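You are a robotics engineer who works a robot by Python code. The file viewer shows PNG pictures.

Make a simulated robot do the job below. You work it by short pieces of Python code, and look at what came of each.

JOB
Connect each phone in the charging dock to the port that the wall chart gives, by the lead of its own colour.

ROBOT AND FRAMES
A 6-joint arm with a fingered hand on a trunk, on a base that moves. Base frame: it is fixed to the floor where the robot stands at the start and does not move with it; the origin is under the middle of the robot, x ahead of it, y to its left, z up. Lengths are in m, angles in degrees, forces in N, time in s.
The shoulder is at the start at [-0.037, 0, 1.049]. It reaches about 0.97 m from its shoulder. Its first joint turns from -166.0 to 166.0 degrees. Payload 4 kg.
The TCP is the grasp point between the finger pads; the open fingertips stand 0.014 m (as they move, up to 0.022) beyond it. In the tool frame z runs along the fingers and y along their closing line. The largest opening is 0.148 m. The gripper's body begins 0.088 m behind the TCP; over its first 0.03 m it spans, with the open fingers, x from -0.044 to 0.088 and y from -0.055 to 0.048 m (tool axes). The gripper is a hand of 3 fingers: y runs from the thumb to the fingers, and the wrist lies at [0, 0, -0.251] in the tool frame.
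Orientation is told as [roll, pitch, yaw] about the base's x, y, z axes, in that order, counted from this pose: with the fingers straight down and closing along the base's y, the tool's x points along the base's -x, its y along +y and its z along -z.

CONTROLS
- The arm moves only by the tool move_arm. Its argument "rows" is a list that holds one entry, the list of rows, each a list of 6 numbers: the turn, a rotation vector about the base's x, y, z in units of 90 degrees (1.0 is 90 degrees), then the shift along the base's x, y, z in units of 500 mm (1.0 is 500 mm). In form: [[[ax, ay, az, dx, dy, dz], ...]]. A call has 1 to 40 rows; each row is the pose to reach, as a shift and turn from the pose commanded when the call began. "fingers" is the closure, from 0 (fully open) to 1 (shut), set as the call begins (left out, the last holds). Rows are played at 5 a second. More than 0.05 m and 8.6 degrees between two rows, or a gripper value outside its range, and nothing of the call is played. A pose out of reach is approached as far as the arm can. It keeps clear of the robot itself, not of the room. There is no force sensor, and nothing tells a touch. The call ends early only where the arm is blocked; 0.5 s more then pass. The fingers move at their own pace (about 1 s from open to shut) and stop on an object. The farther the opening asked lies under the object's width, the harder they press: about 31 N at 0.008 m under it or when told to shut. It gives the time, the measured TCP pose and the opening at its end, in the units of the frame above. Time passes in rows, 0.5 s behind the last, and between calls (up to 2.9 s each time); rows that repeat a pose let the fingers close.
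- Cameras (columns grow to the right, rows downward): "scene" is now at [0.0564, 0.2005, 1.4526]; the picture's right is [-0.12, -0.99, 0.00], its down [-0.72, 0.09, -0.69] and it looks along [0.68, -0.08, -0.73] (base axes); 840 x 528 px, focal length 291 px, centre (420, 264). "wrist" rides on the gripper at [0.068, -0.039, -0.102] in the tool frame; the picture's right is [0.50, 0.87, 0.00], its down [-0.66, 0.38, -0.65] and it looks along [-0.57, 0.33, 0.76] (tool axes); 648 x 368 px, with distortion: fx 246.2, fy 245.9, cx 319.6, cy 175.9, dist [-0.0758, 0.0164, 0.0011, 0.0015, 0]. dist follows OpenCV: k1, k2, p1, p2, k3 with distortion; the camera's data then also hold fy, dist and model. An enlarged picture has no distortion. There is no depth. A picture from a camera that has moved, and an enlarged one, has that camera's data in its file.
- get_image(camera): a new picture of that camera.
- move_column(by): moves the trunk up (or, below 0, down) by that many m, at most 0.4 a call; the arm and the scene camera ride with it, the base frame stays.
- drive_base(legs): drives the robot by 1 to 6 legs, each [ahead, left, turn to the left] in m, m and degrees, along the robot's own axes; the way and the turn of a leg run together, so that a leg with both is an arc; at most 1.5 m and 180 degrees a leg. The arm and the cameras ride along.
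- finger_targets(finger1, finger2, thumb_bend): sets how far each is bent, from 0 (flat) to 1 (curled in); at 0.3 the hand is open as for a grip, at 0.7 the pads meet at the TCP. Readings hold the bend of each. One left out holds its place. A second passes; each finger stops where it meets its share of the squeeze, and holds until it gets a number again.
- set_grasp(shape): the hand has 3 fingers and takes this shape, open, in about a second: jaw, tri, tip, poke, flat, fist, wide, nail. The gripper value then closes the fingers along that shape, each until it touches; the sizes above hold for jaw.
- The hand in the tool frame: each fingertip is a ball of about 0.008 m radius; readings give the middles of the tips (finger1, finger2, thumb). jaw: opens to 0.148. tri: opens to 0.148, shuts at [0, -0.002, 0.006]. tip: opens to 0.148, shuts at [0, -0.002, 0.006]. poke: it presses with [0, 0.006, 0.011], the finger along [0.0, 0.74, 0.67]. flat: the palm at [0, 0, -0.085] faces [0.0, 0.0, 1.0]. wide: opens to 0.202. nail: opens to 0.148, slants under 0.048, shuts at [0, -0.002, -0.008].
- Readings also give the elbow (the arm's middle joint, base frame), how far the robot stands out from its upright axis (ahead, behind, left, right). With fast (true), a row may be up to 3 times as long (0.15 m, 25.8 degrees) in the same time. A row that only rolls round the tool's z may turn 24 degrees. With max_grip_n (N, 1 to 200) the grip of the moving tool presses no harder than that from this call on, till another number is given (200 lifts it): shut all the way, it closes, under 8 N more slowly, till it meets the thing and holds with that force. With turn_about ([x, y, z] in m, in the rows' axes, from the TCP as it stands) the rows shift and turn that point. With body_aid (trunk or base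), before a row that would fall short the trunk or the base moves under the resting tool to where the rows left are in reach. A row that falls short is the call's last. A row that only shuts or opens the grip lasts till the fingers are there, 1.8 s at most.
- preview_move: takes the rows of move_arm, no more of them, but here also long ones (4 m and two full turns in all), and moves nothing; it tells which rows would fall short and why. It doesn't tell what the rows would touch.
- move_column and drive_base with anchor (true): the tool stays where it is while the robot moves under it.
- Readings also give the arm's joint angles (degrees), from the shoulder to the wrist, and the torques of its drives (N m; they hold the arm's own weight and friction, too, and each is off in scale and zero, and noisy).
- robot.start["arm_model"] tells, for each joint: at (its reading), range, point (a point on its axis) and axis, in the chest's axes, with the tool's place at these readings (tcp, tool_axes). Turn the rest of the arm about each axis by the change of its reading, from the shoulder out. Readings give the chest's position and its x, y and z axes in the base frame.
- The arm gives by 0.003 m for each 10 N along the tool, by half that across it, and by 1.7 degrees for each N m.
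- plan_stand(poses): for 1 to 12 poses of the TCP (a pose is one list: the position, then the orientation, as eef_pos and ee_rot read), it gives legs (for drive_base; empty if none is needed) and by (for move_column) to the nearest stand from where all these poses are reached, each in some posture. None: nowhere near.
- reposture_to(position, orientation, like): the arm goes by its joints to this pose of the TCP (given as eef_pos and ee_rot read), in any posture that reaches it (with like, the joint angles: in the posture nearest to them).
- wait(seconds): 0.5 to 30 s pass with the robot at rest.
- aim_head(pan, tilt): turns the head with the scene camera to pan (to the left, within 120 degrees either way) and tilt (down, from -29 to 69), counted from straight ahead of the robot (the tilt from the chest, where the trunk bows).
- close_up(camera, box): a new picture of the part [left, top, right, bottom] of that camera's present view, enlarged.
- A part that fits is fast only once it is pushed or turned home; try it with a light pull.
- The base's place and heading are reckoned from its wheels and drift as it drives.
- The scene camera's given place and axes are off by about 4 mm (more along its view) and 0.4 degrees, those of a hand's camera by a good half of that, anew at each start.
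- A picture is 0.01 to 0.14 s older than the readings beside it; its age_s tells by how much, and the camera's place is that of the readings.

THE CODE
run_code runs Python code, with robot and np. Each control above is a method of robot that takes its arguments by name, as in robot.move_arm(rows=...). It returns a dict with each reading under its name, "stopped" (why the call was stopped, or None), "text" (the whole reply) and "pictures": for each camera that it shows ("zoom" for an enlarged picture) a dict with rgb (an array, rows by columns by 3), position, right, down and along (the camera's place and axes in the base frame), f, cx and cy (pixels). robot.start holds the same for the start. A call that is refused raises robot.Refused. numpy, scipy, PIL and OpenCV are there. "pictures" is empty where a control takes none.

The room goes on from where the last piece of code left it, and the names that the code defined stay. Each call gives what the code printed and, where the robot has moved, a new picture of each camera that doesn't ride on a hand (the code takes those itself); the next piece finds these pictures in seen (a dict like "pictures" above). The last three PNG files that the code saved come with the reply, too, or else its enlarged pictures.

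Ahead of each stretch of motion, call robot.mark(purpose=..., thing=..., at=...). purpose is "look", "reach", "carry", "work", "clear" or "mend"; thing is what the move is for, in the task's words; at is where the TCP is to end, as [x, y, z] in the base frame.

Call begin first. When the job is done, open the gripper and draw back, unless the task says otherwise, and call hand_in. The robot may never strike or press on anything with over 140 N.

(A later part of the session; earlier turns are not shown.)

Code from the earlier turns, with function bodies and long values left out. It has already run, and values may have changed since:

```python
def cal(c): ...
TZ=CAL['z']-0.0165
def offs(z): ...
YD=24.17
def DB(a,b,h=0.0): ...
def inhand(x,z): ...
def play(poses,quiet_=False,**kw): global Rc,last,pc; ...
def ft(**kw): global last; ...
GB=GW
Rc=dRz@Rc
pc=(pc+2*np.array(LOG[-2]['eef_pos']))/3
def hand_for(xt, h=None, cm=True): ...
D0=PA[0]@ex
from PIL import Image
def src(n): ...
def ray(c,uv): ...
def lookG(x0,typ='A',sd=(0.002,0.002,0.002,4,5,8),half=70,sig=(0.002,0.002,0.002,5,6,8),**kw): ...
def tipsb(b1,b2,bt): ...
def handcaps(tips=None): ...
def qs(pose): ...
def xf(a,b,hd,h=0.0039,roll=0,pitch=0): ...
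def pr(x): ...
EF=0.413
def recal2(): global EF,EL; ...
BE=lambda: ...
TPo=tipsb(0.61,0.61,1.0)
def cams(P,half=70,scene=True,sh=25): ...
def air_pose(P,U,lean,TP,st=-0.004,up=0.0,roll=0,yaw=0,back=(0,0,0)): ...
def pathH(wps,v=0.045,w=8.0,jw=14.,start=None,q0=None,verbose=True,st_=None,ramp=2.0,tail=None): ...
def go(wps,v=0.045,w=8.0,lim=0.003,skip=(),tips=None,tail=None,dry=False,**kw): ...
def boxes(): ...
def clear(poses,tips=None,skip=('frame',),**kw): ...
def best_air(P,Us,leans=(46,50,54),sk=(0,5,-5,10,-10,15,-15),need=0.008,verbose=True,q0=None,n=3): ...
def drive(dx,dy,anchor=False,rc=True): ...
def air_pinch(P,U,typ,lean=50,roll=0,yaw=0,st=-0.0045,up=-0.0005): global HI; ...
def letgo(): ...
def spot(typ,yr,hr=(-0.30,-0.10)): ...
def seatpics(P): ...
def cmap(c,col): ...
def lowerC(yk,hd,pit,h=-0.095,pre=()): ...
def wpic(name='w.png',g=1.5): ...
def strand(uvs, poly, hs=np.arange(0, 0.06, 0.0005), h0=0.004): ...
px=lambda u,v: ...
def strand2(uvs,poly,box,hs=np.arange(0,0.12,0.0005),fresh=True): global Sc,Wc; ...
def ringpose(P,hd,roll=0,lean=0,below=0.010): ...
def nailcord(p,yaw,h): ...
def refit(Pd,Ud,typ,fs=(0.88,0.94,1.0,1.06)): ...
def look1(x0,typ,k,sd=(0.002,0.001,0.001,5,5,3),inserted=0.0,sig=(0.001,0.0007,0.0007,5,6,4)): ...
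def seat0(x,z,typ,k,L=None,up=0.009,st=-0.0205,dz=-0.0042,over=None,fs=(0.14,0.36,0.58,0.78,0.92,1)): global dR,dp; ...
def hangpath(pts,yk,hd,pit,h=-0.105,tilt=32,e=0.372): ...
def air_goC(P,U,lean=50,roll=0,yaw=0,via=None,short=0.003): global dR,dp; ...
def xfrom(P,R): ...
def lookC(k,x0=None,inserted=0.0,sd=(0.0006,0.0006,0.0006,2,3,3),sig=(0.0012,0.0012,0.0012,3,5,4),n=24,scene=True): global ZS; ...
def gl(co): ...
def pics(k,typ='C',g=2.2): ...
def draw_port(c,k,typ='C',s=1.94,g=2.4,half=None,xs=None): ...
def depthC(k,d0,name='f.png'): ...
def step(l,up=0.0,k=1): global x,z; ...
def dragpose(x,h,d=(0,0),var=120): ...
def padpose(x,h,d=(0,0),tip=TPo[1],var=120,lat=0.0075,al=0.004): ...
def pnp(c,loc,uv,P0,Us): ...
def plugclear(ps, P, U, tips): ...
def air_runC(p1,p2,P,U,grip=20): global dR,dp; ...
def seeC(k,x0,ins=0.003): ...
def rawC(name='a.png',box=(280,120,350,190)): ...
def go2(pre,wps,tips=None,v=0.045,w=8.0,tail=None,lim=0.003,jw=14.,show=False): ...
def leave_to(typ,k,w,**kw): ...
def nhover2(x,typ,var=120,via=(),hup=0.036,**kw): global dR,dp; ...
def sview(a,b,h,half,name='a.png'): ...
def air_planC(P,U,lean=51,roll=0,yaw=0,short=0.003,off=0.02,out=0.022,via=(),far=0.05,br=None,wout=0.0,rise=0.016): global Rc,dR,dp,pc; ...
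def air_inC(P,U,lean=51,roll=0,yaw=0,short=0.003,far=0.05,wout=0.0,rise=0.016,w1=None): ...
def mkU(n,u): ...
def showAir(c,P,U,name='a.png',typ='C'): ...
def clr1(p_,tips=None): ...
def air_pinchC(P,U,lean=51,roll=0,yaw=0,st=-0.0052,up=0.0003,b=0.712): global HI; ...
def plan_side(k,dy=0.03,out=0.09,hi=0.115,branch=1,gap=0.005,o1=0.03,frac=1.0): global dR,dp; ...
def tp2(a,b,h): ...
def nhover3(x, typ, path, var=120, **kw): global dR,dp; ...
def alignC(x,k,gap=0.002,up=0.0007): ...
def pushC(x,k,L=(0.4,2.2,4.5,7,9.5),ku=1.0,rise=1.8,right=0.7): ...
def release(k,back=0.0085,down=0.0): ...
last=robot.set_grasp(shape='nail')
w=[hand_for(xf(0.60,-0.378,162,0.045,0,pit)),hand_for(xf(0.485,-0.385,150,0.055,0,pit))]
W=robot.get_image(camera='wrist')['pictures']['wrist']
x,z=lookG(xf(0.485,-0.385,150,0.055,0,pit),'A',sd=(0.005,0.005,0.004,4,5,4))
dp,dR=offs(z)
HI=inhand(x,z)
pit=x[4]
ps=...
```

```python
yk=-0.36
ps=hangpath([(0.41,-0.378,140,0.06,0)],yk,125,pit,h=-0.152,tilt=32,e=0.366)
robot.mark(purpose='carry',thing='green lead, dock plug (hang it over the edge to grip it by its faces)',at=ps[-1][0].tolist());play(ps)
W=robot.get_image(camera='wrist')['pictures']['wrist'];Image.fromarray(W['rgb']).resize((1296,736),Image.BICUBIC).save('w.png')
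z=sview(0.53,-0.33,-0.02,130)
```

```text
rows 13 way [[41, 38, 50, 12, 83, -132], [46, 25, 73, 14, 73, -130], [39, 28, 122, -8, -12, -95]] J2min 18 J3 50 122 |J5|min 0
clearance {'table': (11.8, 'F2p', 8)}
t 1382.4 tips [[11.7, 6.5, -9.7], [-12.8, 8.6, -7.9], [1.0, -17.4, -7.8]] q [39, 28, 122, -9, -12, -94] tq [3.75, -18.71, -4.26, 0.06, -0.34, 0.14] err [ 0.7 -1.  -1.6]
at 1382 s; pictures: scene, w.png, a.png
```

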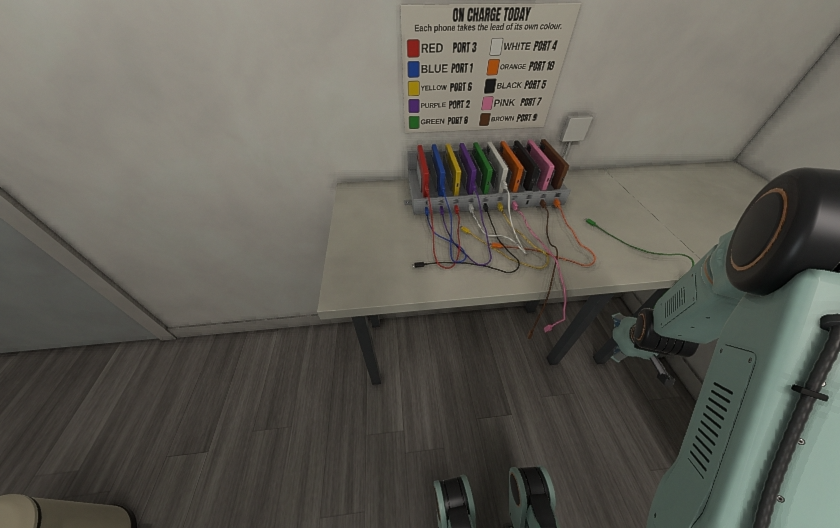

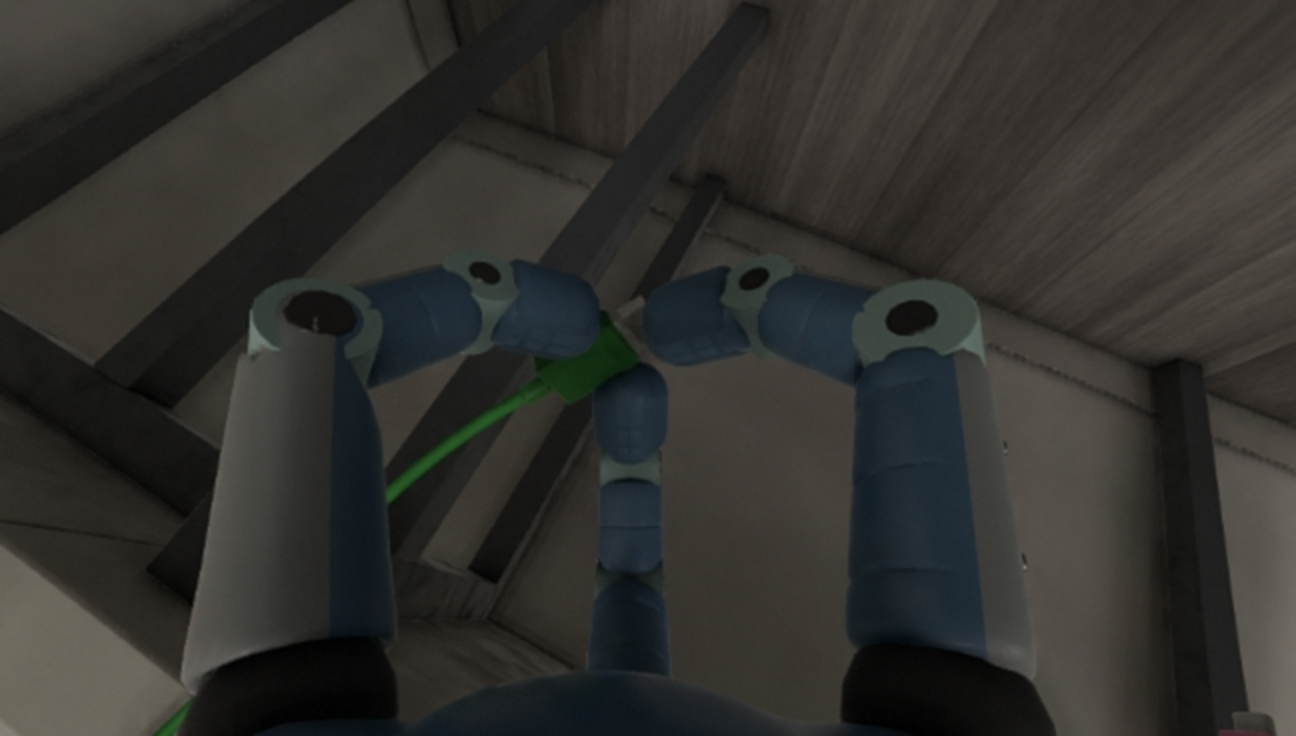

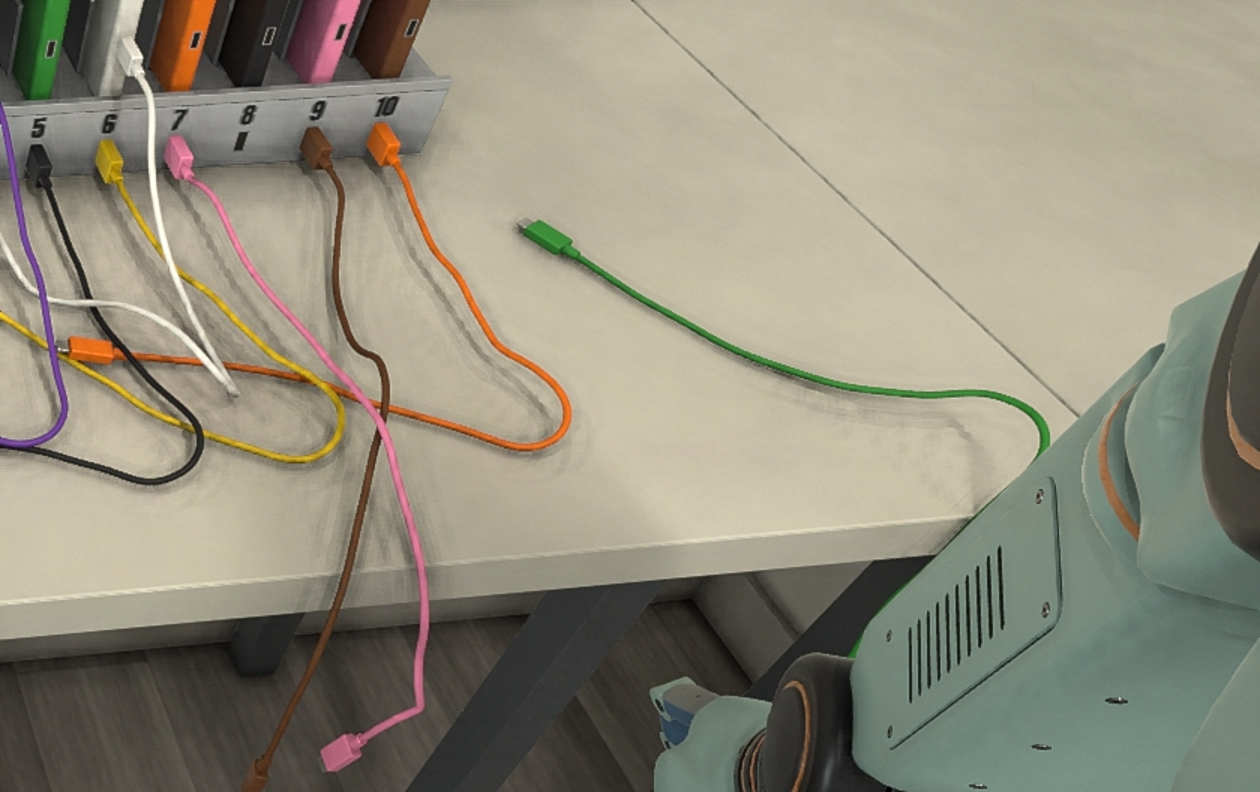

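```python
def zpt(z,u,v,h=0.002,sc=1.5):
    o,d=ray(z,(u/sc,v/sc));P=o+d*((TZ+h-o[2])/d[2]);return np.round(BE()@(P-[0,0,TZ])*1e3)
print(z['rgb'].shape)
for u,v,h in [(965,522,0),(548,237,0.003),(1040,430,0.02),(945,430,0),(1075,412,0),(740,352,0.002)]: print((u,v),zpt(z,u,v,h))
import inspect
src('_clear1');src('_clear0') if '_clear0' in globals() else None
```

```text
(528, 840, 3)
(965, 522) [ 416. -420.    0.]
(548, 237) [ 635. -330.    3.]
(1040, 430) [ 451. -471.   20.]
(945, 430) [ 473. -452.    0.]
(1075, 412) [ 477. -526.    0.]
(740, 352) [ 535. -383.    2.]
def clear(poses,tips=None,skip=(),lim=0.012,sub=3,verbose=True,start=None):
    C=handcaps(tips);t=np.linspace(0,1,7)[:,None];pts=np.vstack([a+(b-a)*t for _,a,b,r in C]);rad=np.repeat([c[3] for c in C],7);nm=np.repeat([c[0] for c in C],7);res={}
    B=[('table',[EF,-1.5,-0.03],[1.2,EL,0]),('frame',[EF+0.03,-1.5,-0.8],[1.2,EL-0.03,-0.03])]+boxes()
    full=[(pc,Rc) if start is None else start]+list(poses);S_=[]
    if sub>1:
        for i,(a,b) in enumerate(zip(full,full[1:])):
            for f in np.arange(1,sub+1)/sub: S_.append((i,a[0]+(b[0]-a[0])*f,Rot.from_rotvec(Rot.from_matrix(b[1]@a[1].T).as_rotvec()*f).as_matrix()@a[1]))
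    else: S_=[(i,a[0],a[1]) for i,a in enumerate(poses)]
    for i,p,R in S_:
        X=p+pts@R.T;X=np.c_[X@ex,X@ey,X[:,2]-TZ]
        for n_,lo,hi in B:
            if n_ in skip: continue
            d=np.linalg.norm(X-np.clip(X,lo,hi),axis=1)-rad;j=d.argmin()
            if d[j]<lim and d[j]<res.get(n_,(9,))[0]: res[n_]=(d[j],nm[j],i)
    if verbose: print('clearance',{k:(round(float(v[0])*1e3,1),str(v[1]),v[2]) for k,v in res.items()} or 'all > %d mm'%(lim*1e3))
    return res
at 1382 s; pictures: none, as the robot has not moved
```

```python
if 'boxes0_' not in globals(): boxes0_=boxes
def boxes(): return boxes0_()+[('side',[-0.4,-1.3,-0.8],[1.0,-0.526,0.0]),('kit',[-0.1,-1.3,0],[0.62,-0.54,0.10]),('leg',[EF+0.03,-0.50,-0.8],[EF+0.10,-0.43,-0.03])]
robot.mark(purpose='clear',thing='green lead, dock plug (let it hang)',at=pc.tolist())
letgo()
W=robot.get_image(camera='wrist')['pictures']['wrist'];Image.fromarray(np.clip(W['rgb']*1.6,0,255).astype(np.uint8)).resize((1296,736),Image.BICUBIC).save('w.png')
z=sview(0.50,-0.38,-0.05,130)
```

```text
t 1384.0 tips [[27.4, 15.2, -7.1], [-29.4, 17.0, -6.3], [-0.2, -33.2, -6.8]] q [39, 28, 122, -8, -12, -94] tq [3.31, -18.83, -4.0, 0.11, -0.36, 0.05] err [ 0.6 -1.  -1.5]
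at 1387 s; pictures: scene, w.png, a.png
```

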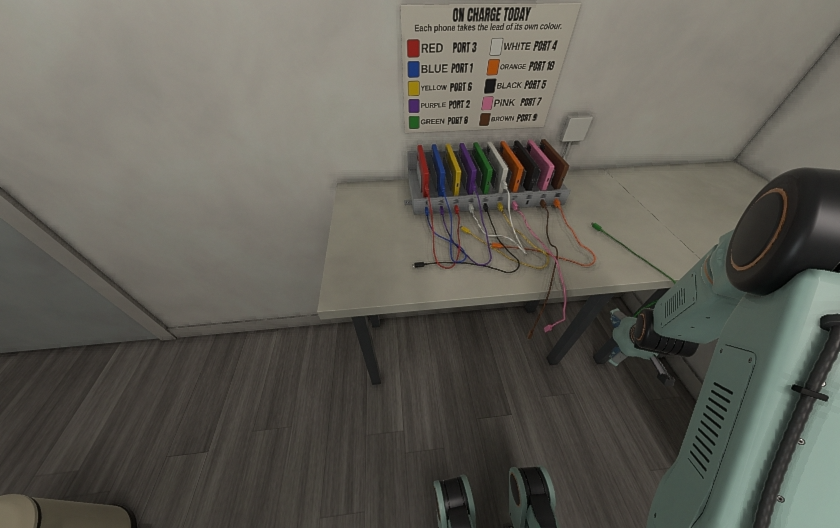

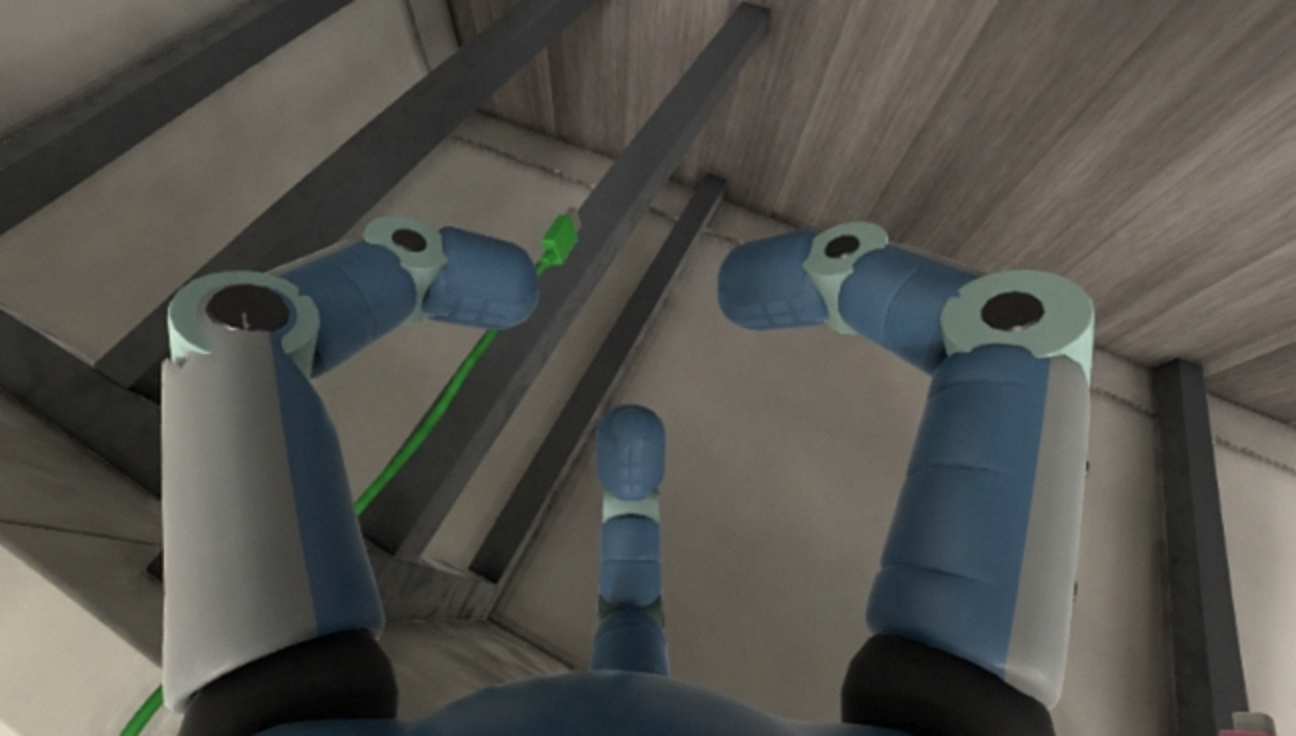

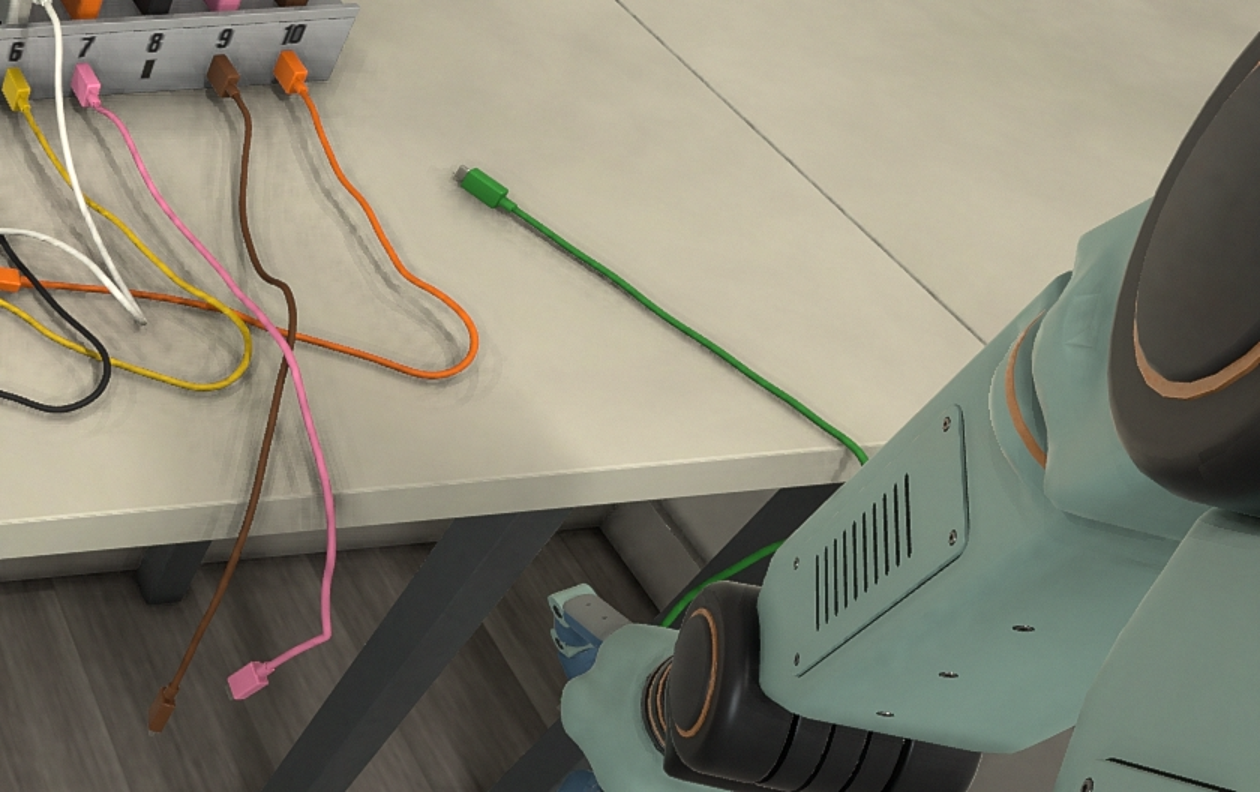

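```python
print('C at',zpt(z,485,188,0.003),'edge',zpt(z,850,448,0))
Pd,Ud=spot('A',(-0.48,-0.34),hr=(-0.30,-0.19))
Pd,Ud=refit(Pd,Ud,'A')
o=best_air(Pd,[Ud,Ud@np.diag([1,-1,-1])])
```

```text
C at [ 614. -336.    3.] edge [ 419. -410.    0.]
no ports in view
blob 294 109 9.1708 [ 419. -411. -238.]
154 192 204 [ 426.1 -414.5 -246.8] nose [ 0.03 -0.04 -1.  ] up [-0.94 -0.33 -0.01]
154 192 204 [ 426.1 -414.5 -246.8] nose [ 0.03 -0.04 -1.  ] up [-0.94 -0.33 -0.01]
154 192 204 [ 426.1 -414.5 -246.8] nose [ 0.03 -0.04 -1.  ] up [-0.94 -0.33 -0.01]
154 192 204 [ 426.1 -414.5 -246.8] nose [ 0.03 -0.04 -1.  ] up [-0.94 -0.33 -0.01]
no ports in view
[118, 117, 117, 114]
fitJ A [ 426.35 -414.54 -246.94] [-27.2   0.   90. ] inl ['140/147'] sd [0.58 0.48 0.48] [0.3 0.4 0.6]
  plug frame: L [-104.2    8.6   72.5] R [-80.   49.3 103.9] heights L,R [-238.4 -197.6] hand [ 37.9  74.8 -43.9]
air [ 426.3 -414.6 -247. ] nose [ 0.02 -0.04 -1.  ] up [-0.94 -0.33 -0.01] tips [[-80.0, -103.9, 49.3], [-104.2, -72.5, 8.6], [-101.9, -54.7, 63.8]] hand [ 38.   74.8 -43.9]
  side 0 lean 46 roll 10 yaw 0 clear 6.9 F2tip [[54, 55, 92, 96, 48, -146], [54, 55, 92, -84, -48, 34]]
  side 1 lean 46 roll -5 yaw -10 clear -14.1 body [[26, 78, 26, 146, -88, -36], [26, 78, 26, -34, 88, 144]]
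at 1387 s; pictures: w.png, f.png
```

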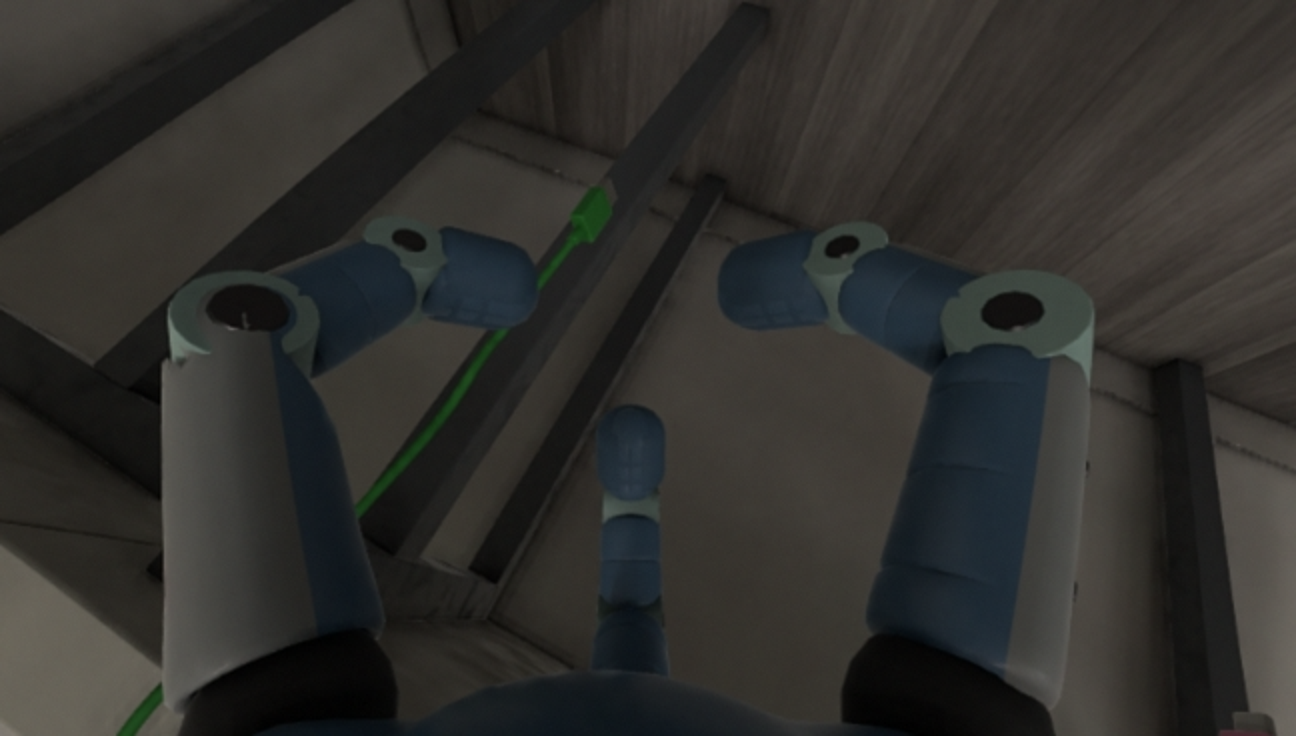

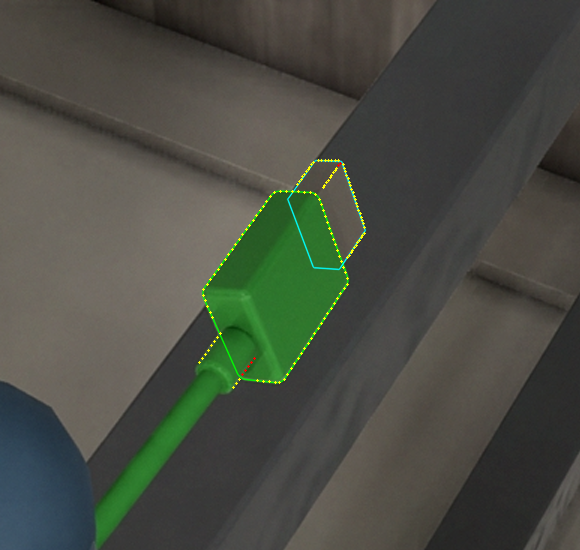

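```python
S=cal(robot.get_image(camera='scene')['pictures']['scene'])
for u,v in [(553,363),(600,361),(654,356),(377,383)]:
    print((u,v),zpt(S,u,v,-TZ,sc=1))
z=sview(0.50,-0.38,-0.05,130);print('C at',zpt(z,485,188,0.003))
Pd,Ud=refit(Pd,Ud,'A',fs=(1.0,))
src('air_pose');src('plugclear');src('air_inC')
```

```text
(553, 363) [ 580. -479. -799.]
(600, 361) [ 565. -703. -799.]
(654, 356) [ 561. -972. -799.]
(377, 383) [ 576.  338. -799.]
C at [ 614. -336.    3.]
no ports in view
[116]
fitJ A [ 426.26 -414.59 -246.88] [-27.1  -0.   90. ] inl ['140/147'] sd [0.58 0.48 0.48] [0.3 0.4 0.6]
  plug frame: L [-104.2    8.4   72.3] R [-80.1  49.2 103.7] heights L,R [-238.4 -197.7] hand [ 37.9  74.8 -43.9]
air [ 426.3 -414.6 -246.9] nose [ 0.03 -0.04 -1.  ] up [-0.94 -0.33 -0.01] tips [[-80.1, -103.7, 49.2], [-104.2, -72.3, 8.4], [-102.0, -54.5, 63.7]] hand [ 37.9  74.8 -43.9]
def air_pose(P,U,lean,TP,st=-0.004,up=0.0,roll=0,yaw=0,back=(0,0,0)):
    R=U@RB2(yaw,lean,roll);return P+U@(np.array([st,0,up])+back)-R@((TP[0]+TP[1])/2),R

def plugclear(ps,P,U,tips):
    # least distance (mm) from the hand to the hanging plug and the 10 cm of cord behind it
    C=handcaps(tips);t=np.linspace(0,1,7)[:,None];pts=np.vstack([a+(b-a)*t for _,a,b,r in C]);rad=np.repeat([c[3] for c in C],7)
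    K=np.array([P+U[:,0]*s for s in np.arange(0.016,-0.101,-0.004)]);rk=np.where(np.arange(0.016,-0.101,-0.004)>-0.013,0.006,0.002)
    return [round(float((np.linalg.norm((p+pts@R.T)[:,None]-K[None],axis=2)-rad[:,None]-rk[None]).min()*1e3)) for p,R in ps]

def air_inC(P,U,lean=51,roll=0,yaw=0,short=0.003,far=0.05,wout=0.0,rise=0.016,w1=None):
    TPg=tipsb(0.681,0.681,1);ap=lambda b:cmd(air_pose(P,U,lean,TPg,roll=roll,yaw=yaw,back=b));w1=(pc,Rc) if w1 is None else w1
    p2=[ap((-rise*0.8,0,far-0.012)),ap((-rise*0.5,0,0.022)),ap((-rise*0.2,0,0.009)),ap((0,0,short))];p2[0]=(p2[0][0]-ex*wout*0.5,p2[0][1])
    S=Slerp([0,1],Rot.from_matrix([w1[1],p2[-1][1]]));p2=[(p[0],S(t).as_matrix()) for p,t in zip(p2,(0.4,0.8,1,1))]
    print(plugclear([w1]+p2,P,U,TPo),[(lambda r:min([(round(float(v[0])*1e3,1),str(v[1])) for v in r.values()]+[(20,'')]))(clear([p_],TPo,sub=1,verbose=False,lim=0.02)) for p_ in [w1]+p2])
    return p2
at 1387 s; pictures: a.png, w.png, f.png
```

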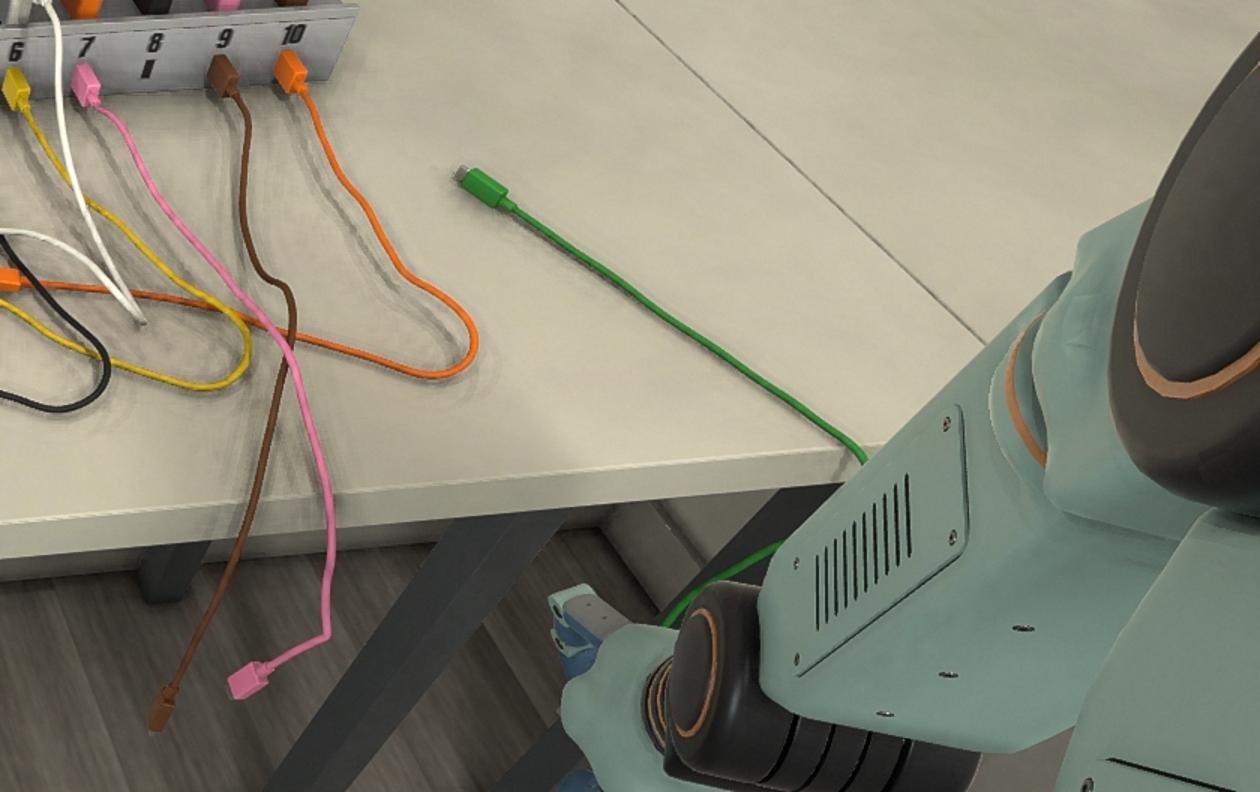

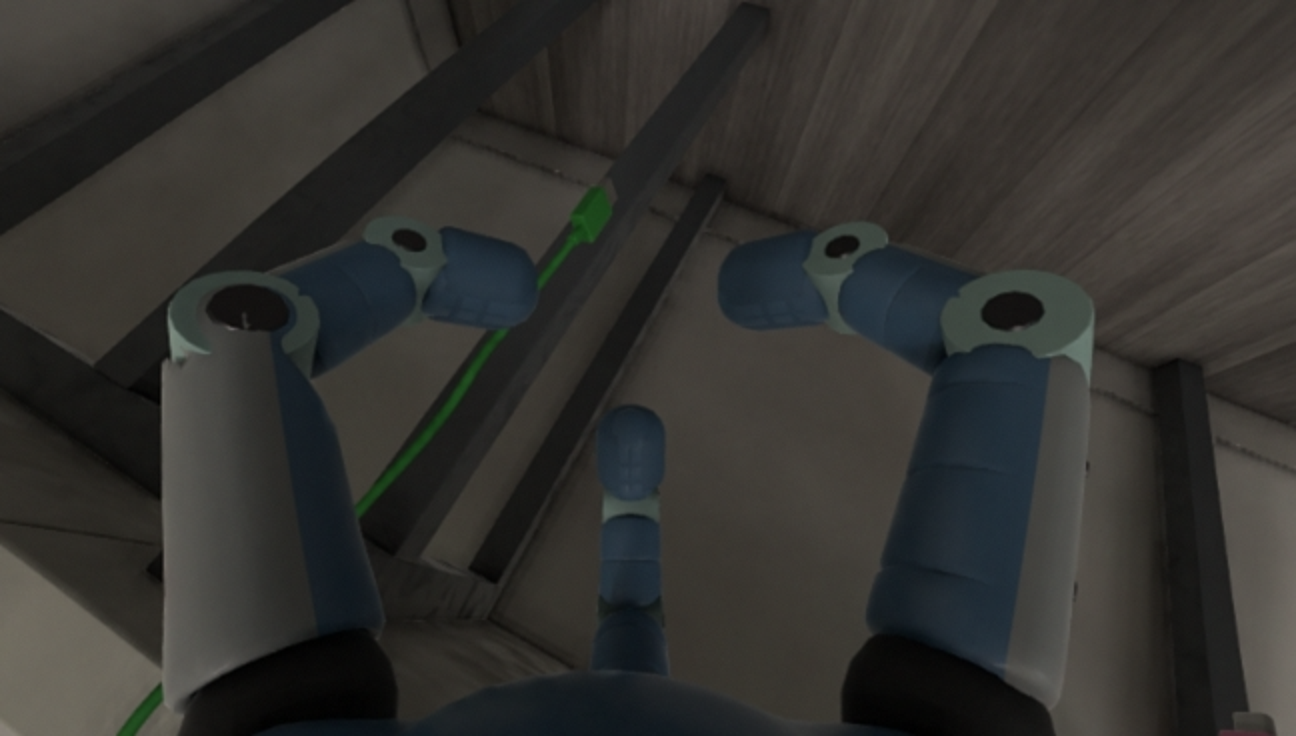

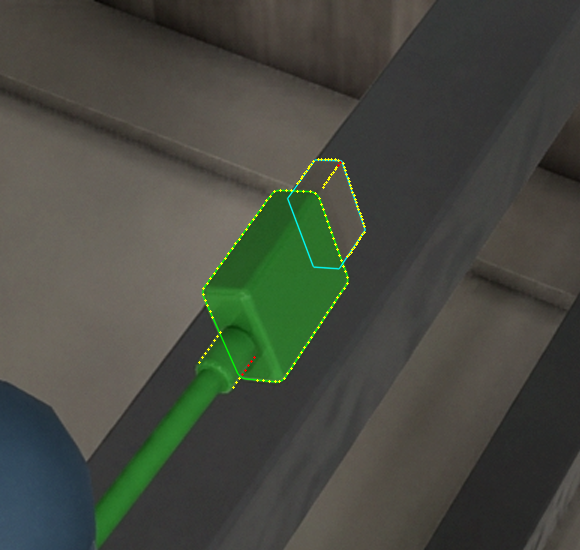

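```python
def boxes(): return boxes0_()+[('side',[-0.4,-1.3,-0.035],[1.0,-0.524,0.0]),('kit',[-0.1,-1.3,0],[0.62,-0.54,0.10]),('leg',[0.55,-0.505,-0.8],[0.61,-0.45,-0.03])]
print([(c[0],np.round(c[1]*1e3).tolist(),np.round(c[2]*1e3).tolist(),c[3]) for c in handcaps(TPo)])
TPa=tipsb(0.678,0.678,1)
for le in(47,51):
  for ro,yw in[(0,0),(5,0),(8,0),(12,0),(5,5),(5,-5)]:
    p=air_pose(Pd,Ud,le,TPa,roll=ro,yaw=yw);r=clear([p],TPo,sub=1,verbose=False,lim=0.06)
    print(le,ro,yw,'wrist',np.round(BE()@(p[0]-p[1][:,2]*0.251-[0,0,TZ])*1e3),{k:(round(v[0]*1e3),str(v[1])) for k,v in r.items()},qs(p))
```

```text
[('F1tip', [21.0, 12.0, 6.0], [21.0, 12.0, 6.0], 0.008), ('F1d', [27.0, 15.0, -1.0], [34.0, 20.0, -12.0], 0.0098), ('F1m', [34.0, 20.0, -12.0], [44.0, 26.0, -43.0], 0.0115), ('F1p', [44.0, 26.0, -43.0], [29.0, 16.0, -95.0], 0.014), ('F2tip', [-21.0, 12.0, 6.0], [-21.0, 12.0, 6.0], 0.008), ('F2d', [-27.0, 15.0, -1.0], [-34.0, 20.0, -12.0], 0.0098), ('F2m', [-34.0, 20.0, -12.0], [-44.0, 26.0, -43.0], 0.0115), ('F2p', [-44.0, 26.0, -43.0], [-29.0, 16.0, -95.0], 0.014), ('Ttip', [0.0, 28.0, -39.0], [0.0, 28.0, -39.0], 0.008), ('Td', [0.0, 19.0, -36.0], [0.0, 6.0, -32.0], 0.0098), ('Tm', [0.0, 6.0, -32.0], [0.0, -26.0, -40.0], 0.0115), ('Tp', [0.0, -26.0, -40.0], [0.0, -34.0, -95.0], 0.014), ('body', [0.0, 0.0, -125.0], [0.0, 0.0, -251.0], 0.052), ('cam', [72.0, -42.0, -108.0], [75.0, -43.0, -125.0], 0.024)]
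47 0 0 wrist [ 252. -467.  -62.] {'side': (11, 'body'), 'kit': (44, 'body')} [[55, 57, 85, 83, 52, -142], [55, 57, 85, -97, -52, 38]]
47 5 0 wrist [ 247. -452.  -62.] {'side': (25, 'body'), 'kit': (56, 'body')} [[55, 56, 89, 89, 49, -144], [55, 56, 89, -91, -49, 36]]
47 8 0 wrist [ 245. -443.  -63.] {'side': (34, 'body')} [[54, 55, 91, 93, 48, -145], [54, 55, 91, -87, -48, 35]]
47 12 0 wrist [ 243. -430.  -63.] {'side': (46, 'body')} [[54, 54, 94, 98, 46, -146], [54, 54, 94, -82, -46, 34]]
47 5 5 wrist [ 242. -437.  -65.] {'side': (40, 'body')} [[54, 55, 92, 96, 48, -153], [54, 55, 92, -84, -47, 27]]
47 5 -5 wrist [ 253. -467.  -61.] {'side': (11, 'body'), 'kit': (43, 'body')} [[55, 57, 85, 83, 52, -135], [55, 57, 85, -97, -52, 45]]
51 0 0 wrist [ 264. -462.  -49.] {'side': (12, 'body'), 'kit': (40, 'body')} [[54, 56, 85, 80, 48, -138], [54, 56, 85, -100, -48, 42]]
51 5 0 wrist [ 260. -448.  -50.] {'side': (25, 'body'), 'kit': (53, 'body')} [[54, 54, 89, 85, 46, -139], [54, 54, 89, -95, -46, 41]]
51 8 0 wrist [ 258. -439.  -50.] {'side': (34, 'body')} [[53, 54, 91, 89, 44, -140], [53, 54, 91, -91, -44, 40]]
51 12 0 wrist [ 256. -428.  -51.] {'side': (45, 'body')} [[53, 53, 93, 94, 42, -141], [53, 53, 93, -86, -42, 39]]
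51 5 5 wrist [ 254. -432.  -53.] {'side': (42, 'body')} [[53, 53, 92, 93, 43, -150], [53, 53, 92, -87, -43, 30]]
51 5 -5 wrist [ 266. -464.  -49.] {'side': (9, 'body'), 'kit': (38, 'body')} [[54, 56, 85, 78, 49, -130], [54, 56, 85, -102, -49, 50]]
at 1387 s; pictures: none, as the robot has not moved
```

```python
p1,p2=air_planC(Pd,Ud,lean=51,roll=5,off=0,out=0,br=1,short=0.005)
print(clear(p1,np.array(last['fingertips']),lim=0.04));print(np.round(pathH.q))
print(clear(p2,TPo,start=p1[-1],lim=0.04))
```

```text
rows 12 way [[39, 28, 122, -7, -12, -95], [59, 52, 93, 83, 48, -142]] J2min 28 J3 93 122 |J5|min 0
clearance {'side': (8.1, 'body', 11)}
plug clearance [57, 42, 25, 9, -3, -1, 10, 22, 33, 42, 46, 46]
[36, 25, 12, 7, 6] [(8.1, 'body'), (12.0, 'body'), (17.4, 'body'), (20, ''), (20, '')]
clearance {'table': (33.6, 'body', 3), 'side': (8.1, 'body', 11), 'kit': (30.9, 'body', 10)}
{'table': (np.float64(0.033565657591587604), np.str_('body'), 3), 'side': (np.float64(0.008124171124928796), np.str_('body'), 11), 'kit': (np.float64(0.030945130374502604), np.str_('body'), 10)}
[[  39.   28.  120.   -4.  -10.  -96.]
 [  39.   29.  117.    5.   -3. -101.]
 [  40.   32.  112.   16.    4. -107.]
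 [  42.   34.  107.   26.   11. -112.]
 [  44.   36.  104.   35.   17. -117.]
 [  47.   38.  100.   44.   23. -122.]
 [  50.   41.   98.   52.   28. -126.]
 [  52.   44.   96.   60.   33. -130.]
 [  55.   46.   94.   68.   38. -134.]
 [  57.   49.   93.   75.   43. -138.]
 [  58.   52.   93.   81.   47. -141.]
 [  59.   52.   93.   83.   48. -142.]]
clearance {'side': (9.4, 'body', 0), 'kit': (32.8, 'body', 0)}
{'side': (np.float64(0.009407585666411915), np.str_('body'), 0), 'kit': (np.float64(0.032824411162861396), np.str_('body'), 0)}
at 1387 s; pictures: scene
```

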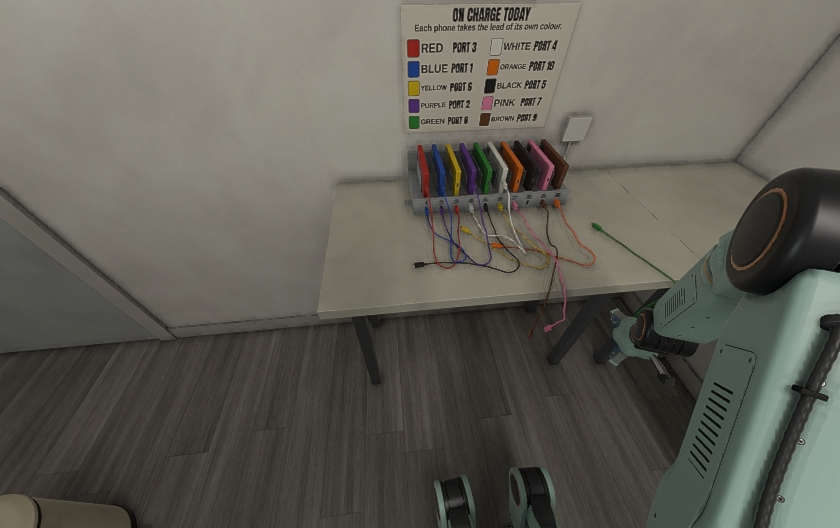

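```python
print(GB,np.round(BE()@(pc+Rc@GB-[0,0,TZ])*1e3))
for via in [(0.315,-0.355,-0.125),(0.30,-0.36,-0.135),(0.305,-0.345,-0.15)]:
    try:
        p1,p2=air_planC(Pd,Ud,lean=51,roll=9,off=0,out=0,br=1,short=0.005,far=0.042,rise=0.008,via=[DB(*via)])
        print(np.round(BE()@(p1[-1][0]+p1[-1][1]@GB-[0,0,TZ])*1e3))
        clear(p1,np.array(last['fingertips']),lim=0.04)
    except Exception as e: print(e)
```

```text
[0.     0.0088 0.0055] [ 367. -348. -168.]
rows 13 way [[39, 28, 122, -7, -12, -95], [57, 52, 94, 88, 46, -143]] J2min 20 J3 94 124 |J5|min 0
clearance all > 12 mm
plug clearance [63, 69, 79, 82, 78, 73, 67, 60, 53, 50, 48, 43, 36]
[26, 16, 10, 6, 6] [(20, ''), (20, ''), (20, ''), (20, ''), (20, '')]
[ 388. -428. -233.]
clearance {'side': (22.1, 'body', 12)}
rows 13 way [[39, 28, 122, -7, -12, -95], [57, 52, 94, 88, 46, -143]] J2min 21 J3 94 124 |J5|min 0
clearance all > 12 mm
plug clearance [62, 67, 77, 84, 83, 80, 75, 68, 61, 55, 51, 44, 36]
[26, 16, 10, 6, 6] [(20, ''), (20, ''), (20, ''), (20, ''), (20, '')]
[ 388. -428. -233.]
clearance {'side': (22.1, 'body', 12)}
rows 13 way [[39, 28, 122, -7, -12, -95], [57, 52, 94, 88, 46, -143]] J2min 23 J3 94 124 |J5|min 0
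clearance all > 12 mm
plug clearance [63, 70, 79, 82, 78, 73, 68, 62, 57, 52, 49, 45, 36]
[26, 16, 10, 6, 6] [(20, ''), (20, ''), (20, ''), (20, ''), (20, '')]
[ 388. -428. -233.]
clearance {'side': (22.1, 'body', 12)}
at 1387 s; pictures: scene
```

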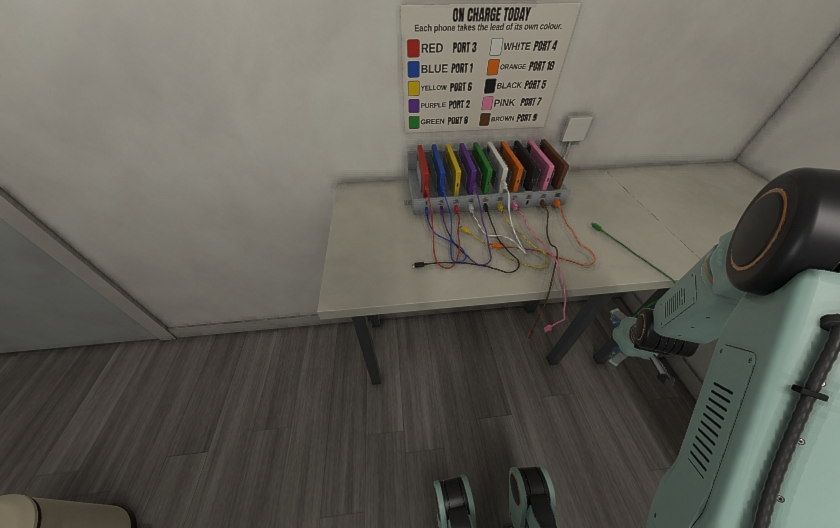

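```python
p1,p2=air_planC(Pd,Ud,lean=51,roll=9,off=0,out=0,br=1,short=0.005,far=0.042,rise=0.008,via=[DB(0.338,-0.368,-0.185)])
assert min(plugclear(p1,Pd,Ud,np.array(last['fingertips'])))>15
robot.mark(purpose='reach',thing='green lead, hanging dock plug',at=p2[-1][0].tolist())
play(p1,max_grip_n=13);ft(finger1=0.62,finger2=0.62,thumb_bend=1.0);play([(pc,Rc)]+p2)
Pd,Ud=refit(Pd,Ud,'A',fs=(0.94,1.0,1.06));dp,dR=offs(cams(Pd,scene=False)[0]);print(dp*1e3)
```

```text
rows 13 way [[39, 28, 122, -7, -12, -95], [57, 52, 94, 88, 46, -143]] J2min 28 J3 94 122 |J5|min 0
clearance all > 12 mm
plug clearance [59, 51, 43, 38, 34, 33, 34, 36, 40, 43, 45, 40, 36]
[26, 16, 10, 6, 6] [(20, ''), (20, ''), (20, ''), (20, ''), (20, '')]
t 1390.5 tips [[27.4, 15.2, -7.1], [-29.4, 17.0, -6.3], [-0.2, -33.2, -6.8]] q [57, 53, 94, 88, 46, -143] tq [5.34, -24.24, -4.18, 0.59, 0.41, 0.11] err [ 0.7 -0.2 -0.5]
t 1391.8 bend [0.66, 0.65, 0.9] tips [[16.5, 10.3, -1.9], [-18.8, 10.9, -2.0], [0.2, -2.4, -16.6]] 
t 1393.3 tips [[19.3, 11.0, 5.7], [-18.7, 10.7, 5.8], [0.7, 28.1, -39.8]] q [54, 54, 91, 90, 44, -141] tq [5.76, -24.72, -4.44, 0.55, 0.44, 0.05] err [-0.1 -0.8  0.4]
no ports in view
[156, 155, 153]
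fitJ A [ 425.63 -412.65 -247.79] [-27.1  -0.   89.9] inl ['169/181'] sd [0.11 0.15 0.16] [0.2 0.2 0.4]
  plug frame: L [ -7.4   3.  -19.9] R [-7.3 -2.5 17.7] heights L,R [-244.8 -250.2] hand [ 0.6 50.7  7.9]
air [ 425.6 -412.6 -247.8] nose [ 0.02 -0.03 -1.  ] up [-0.95 -0.32 -0.01] tips [[-7.3, -17.7, -2.5], [-7.4, 19.9, 3.0], [-53.5, -1.9, 15.5]] hand [ 0.5 50.8  8. ]
no ports in view
[ 0.2286 -1.4247  1.4447]
at 1393 s; pictures: scene, f.png, w.png
```

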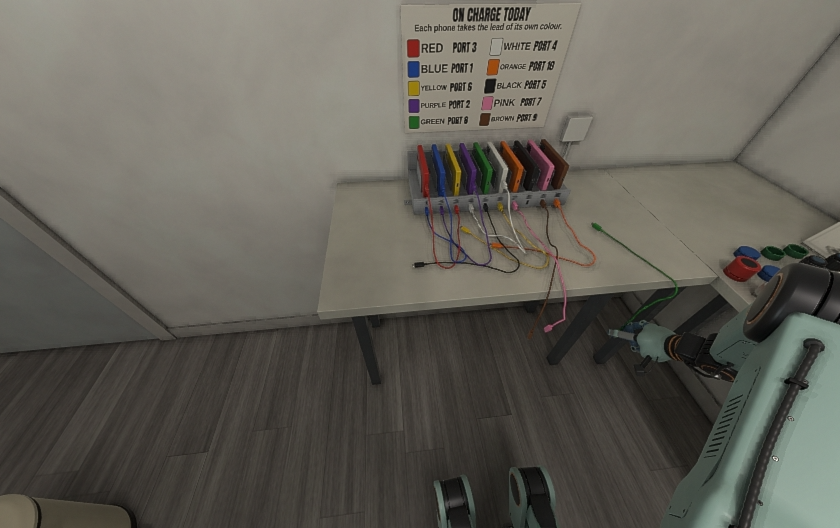

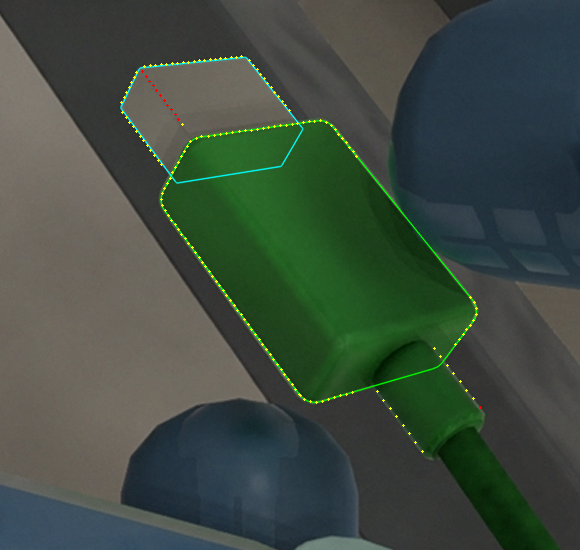

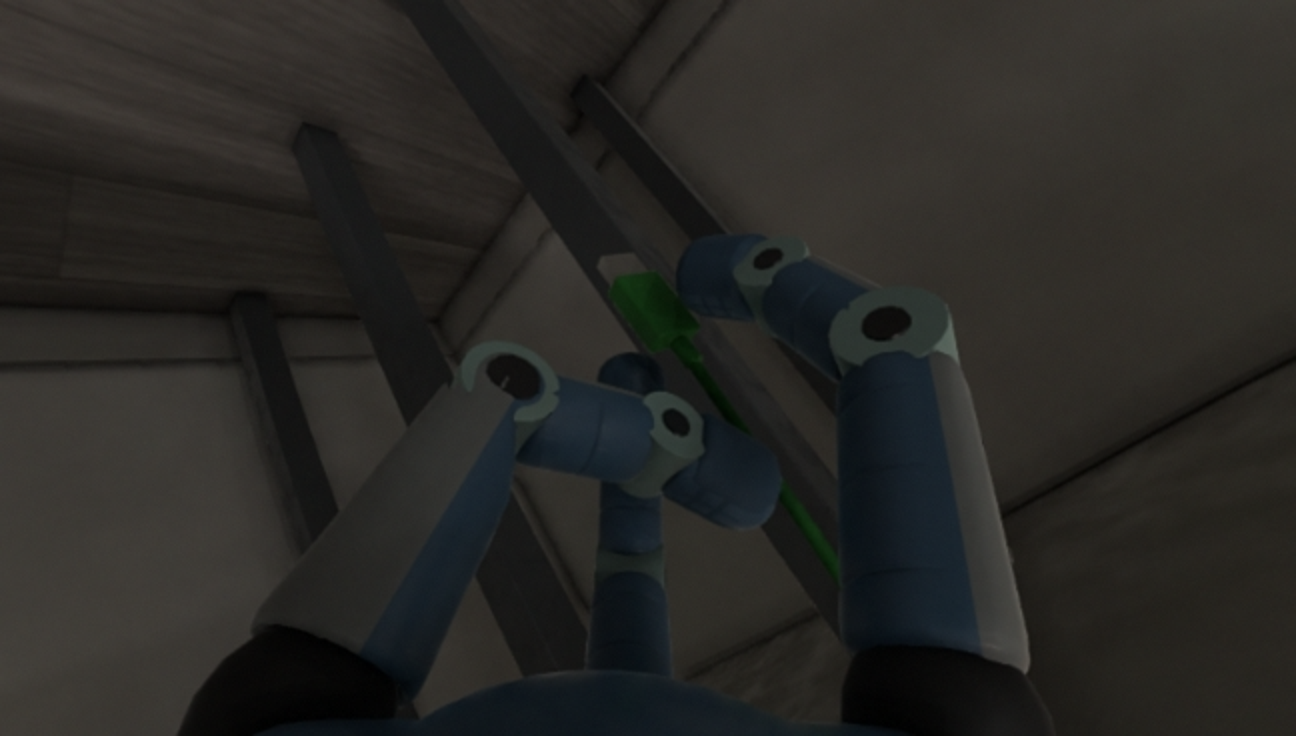

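```python
Pd,Ud=air_pinch(Pd,Ud,'A',lean=51,roll=5,st=-0.0045,up=0.001)
```

```text
t 1394.2 tips [[19.3, 11.0, 5.7], [-19.7, 11.5, 6.4], [0.0, 28.6, -38.0]] q [54, 54, 89, 85, 45, -138] tq [5.02, -24.11, -4.49, 0.62, 0.42, 0.08] err [-0.4 -1.6  0.1]
t 1395.5 bend [0.68, 0.68, 1.0] tips [[10.3, 5.3, 7.2], [-10.4, 5.7, 7.5], [0.0, 28.6, -38.0]] 
no ports in view
fitJ A [ 427.   -411.13 -245.57] [-27.5   0.2  93.6] inl ['136/151'] sd [0.23 0.25 0.29] [0.2 0.3 0.5]
  plug frame: L [-4.4 -0.8 -9.8] R [-4.3 -0.9 10.9] heights L,R [-245.8 -247.2] hand [-0.  50.9  5.3]
air [ 424.1 -415.2 -248.3] nose [ 0.01 -0.03 -1.  ] up [-0.97 -0.26 -0.01] tips [[-4.3, -10.9, -0.9], [-4.4, 9.8, -0.8], [-54.1, -1.2, 10.0]] hand [ 0.3 50.7  1.8]
ray fix 0.5; tips at [-4.6 -0.8 -0.5]
at 1395 s; pictures: scene, w.png, f.png
```

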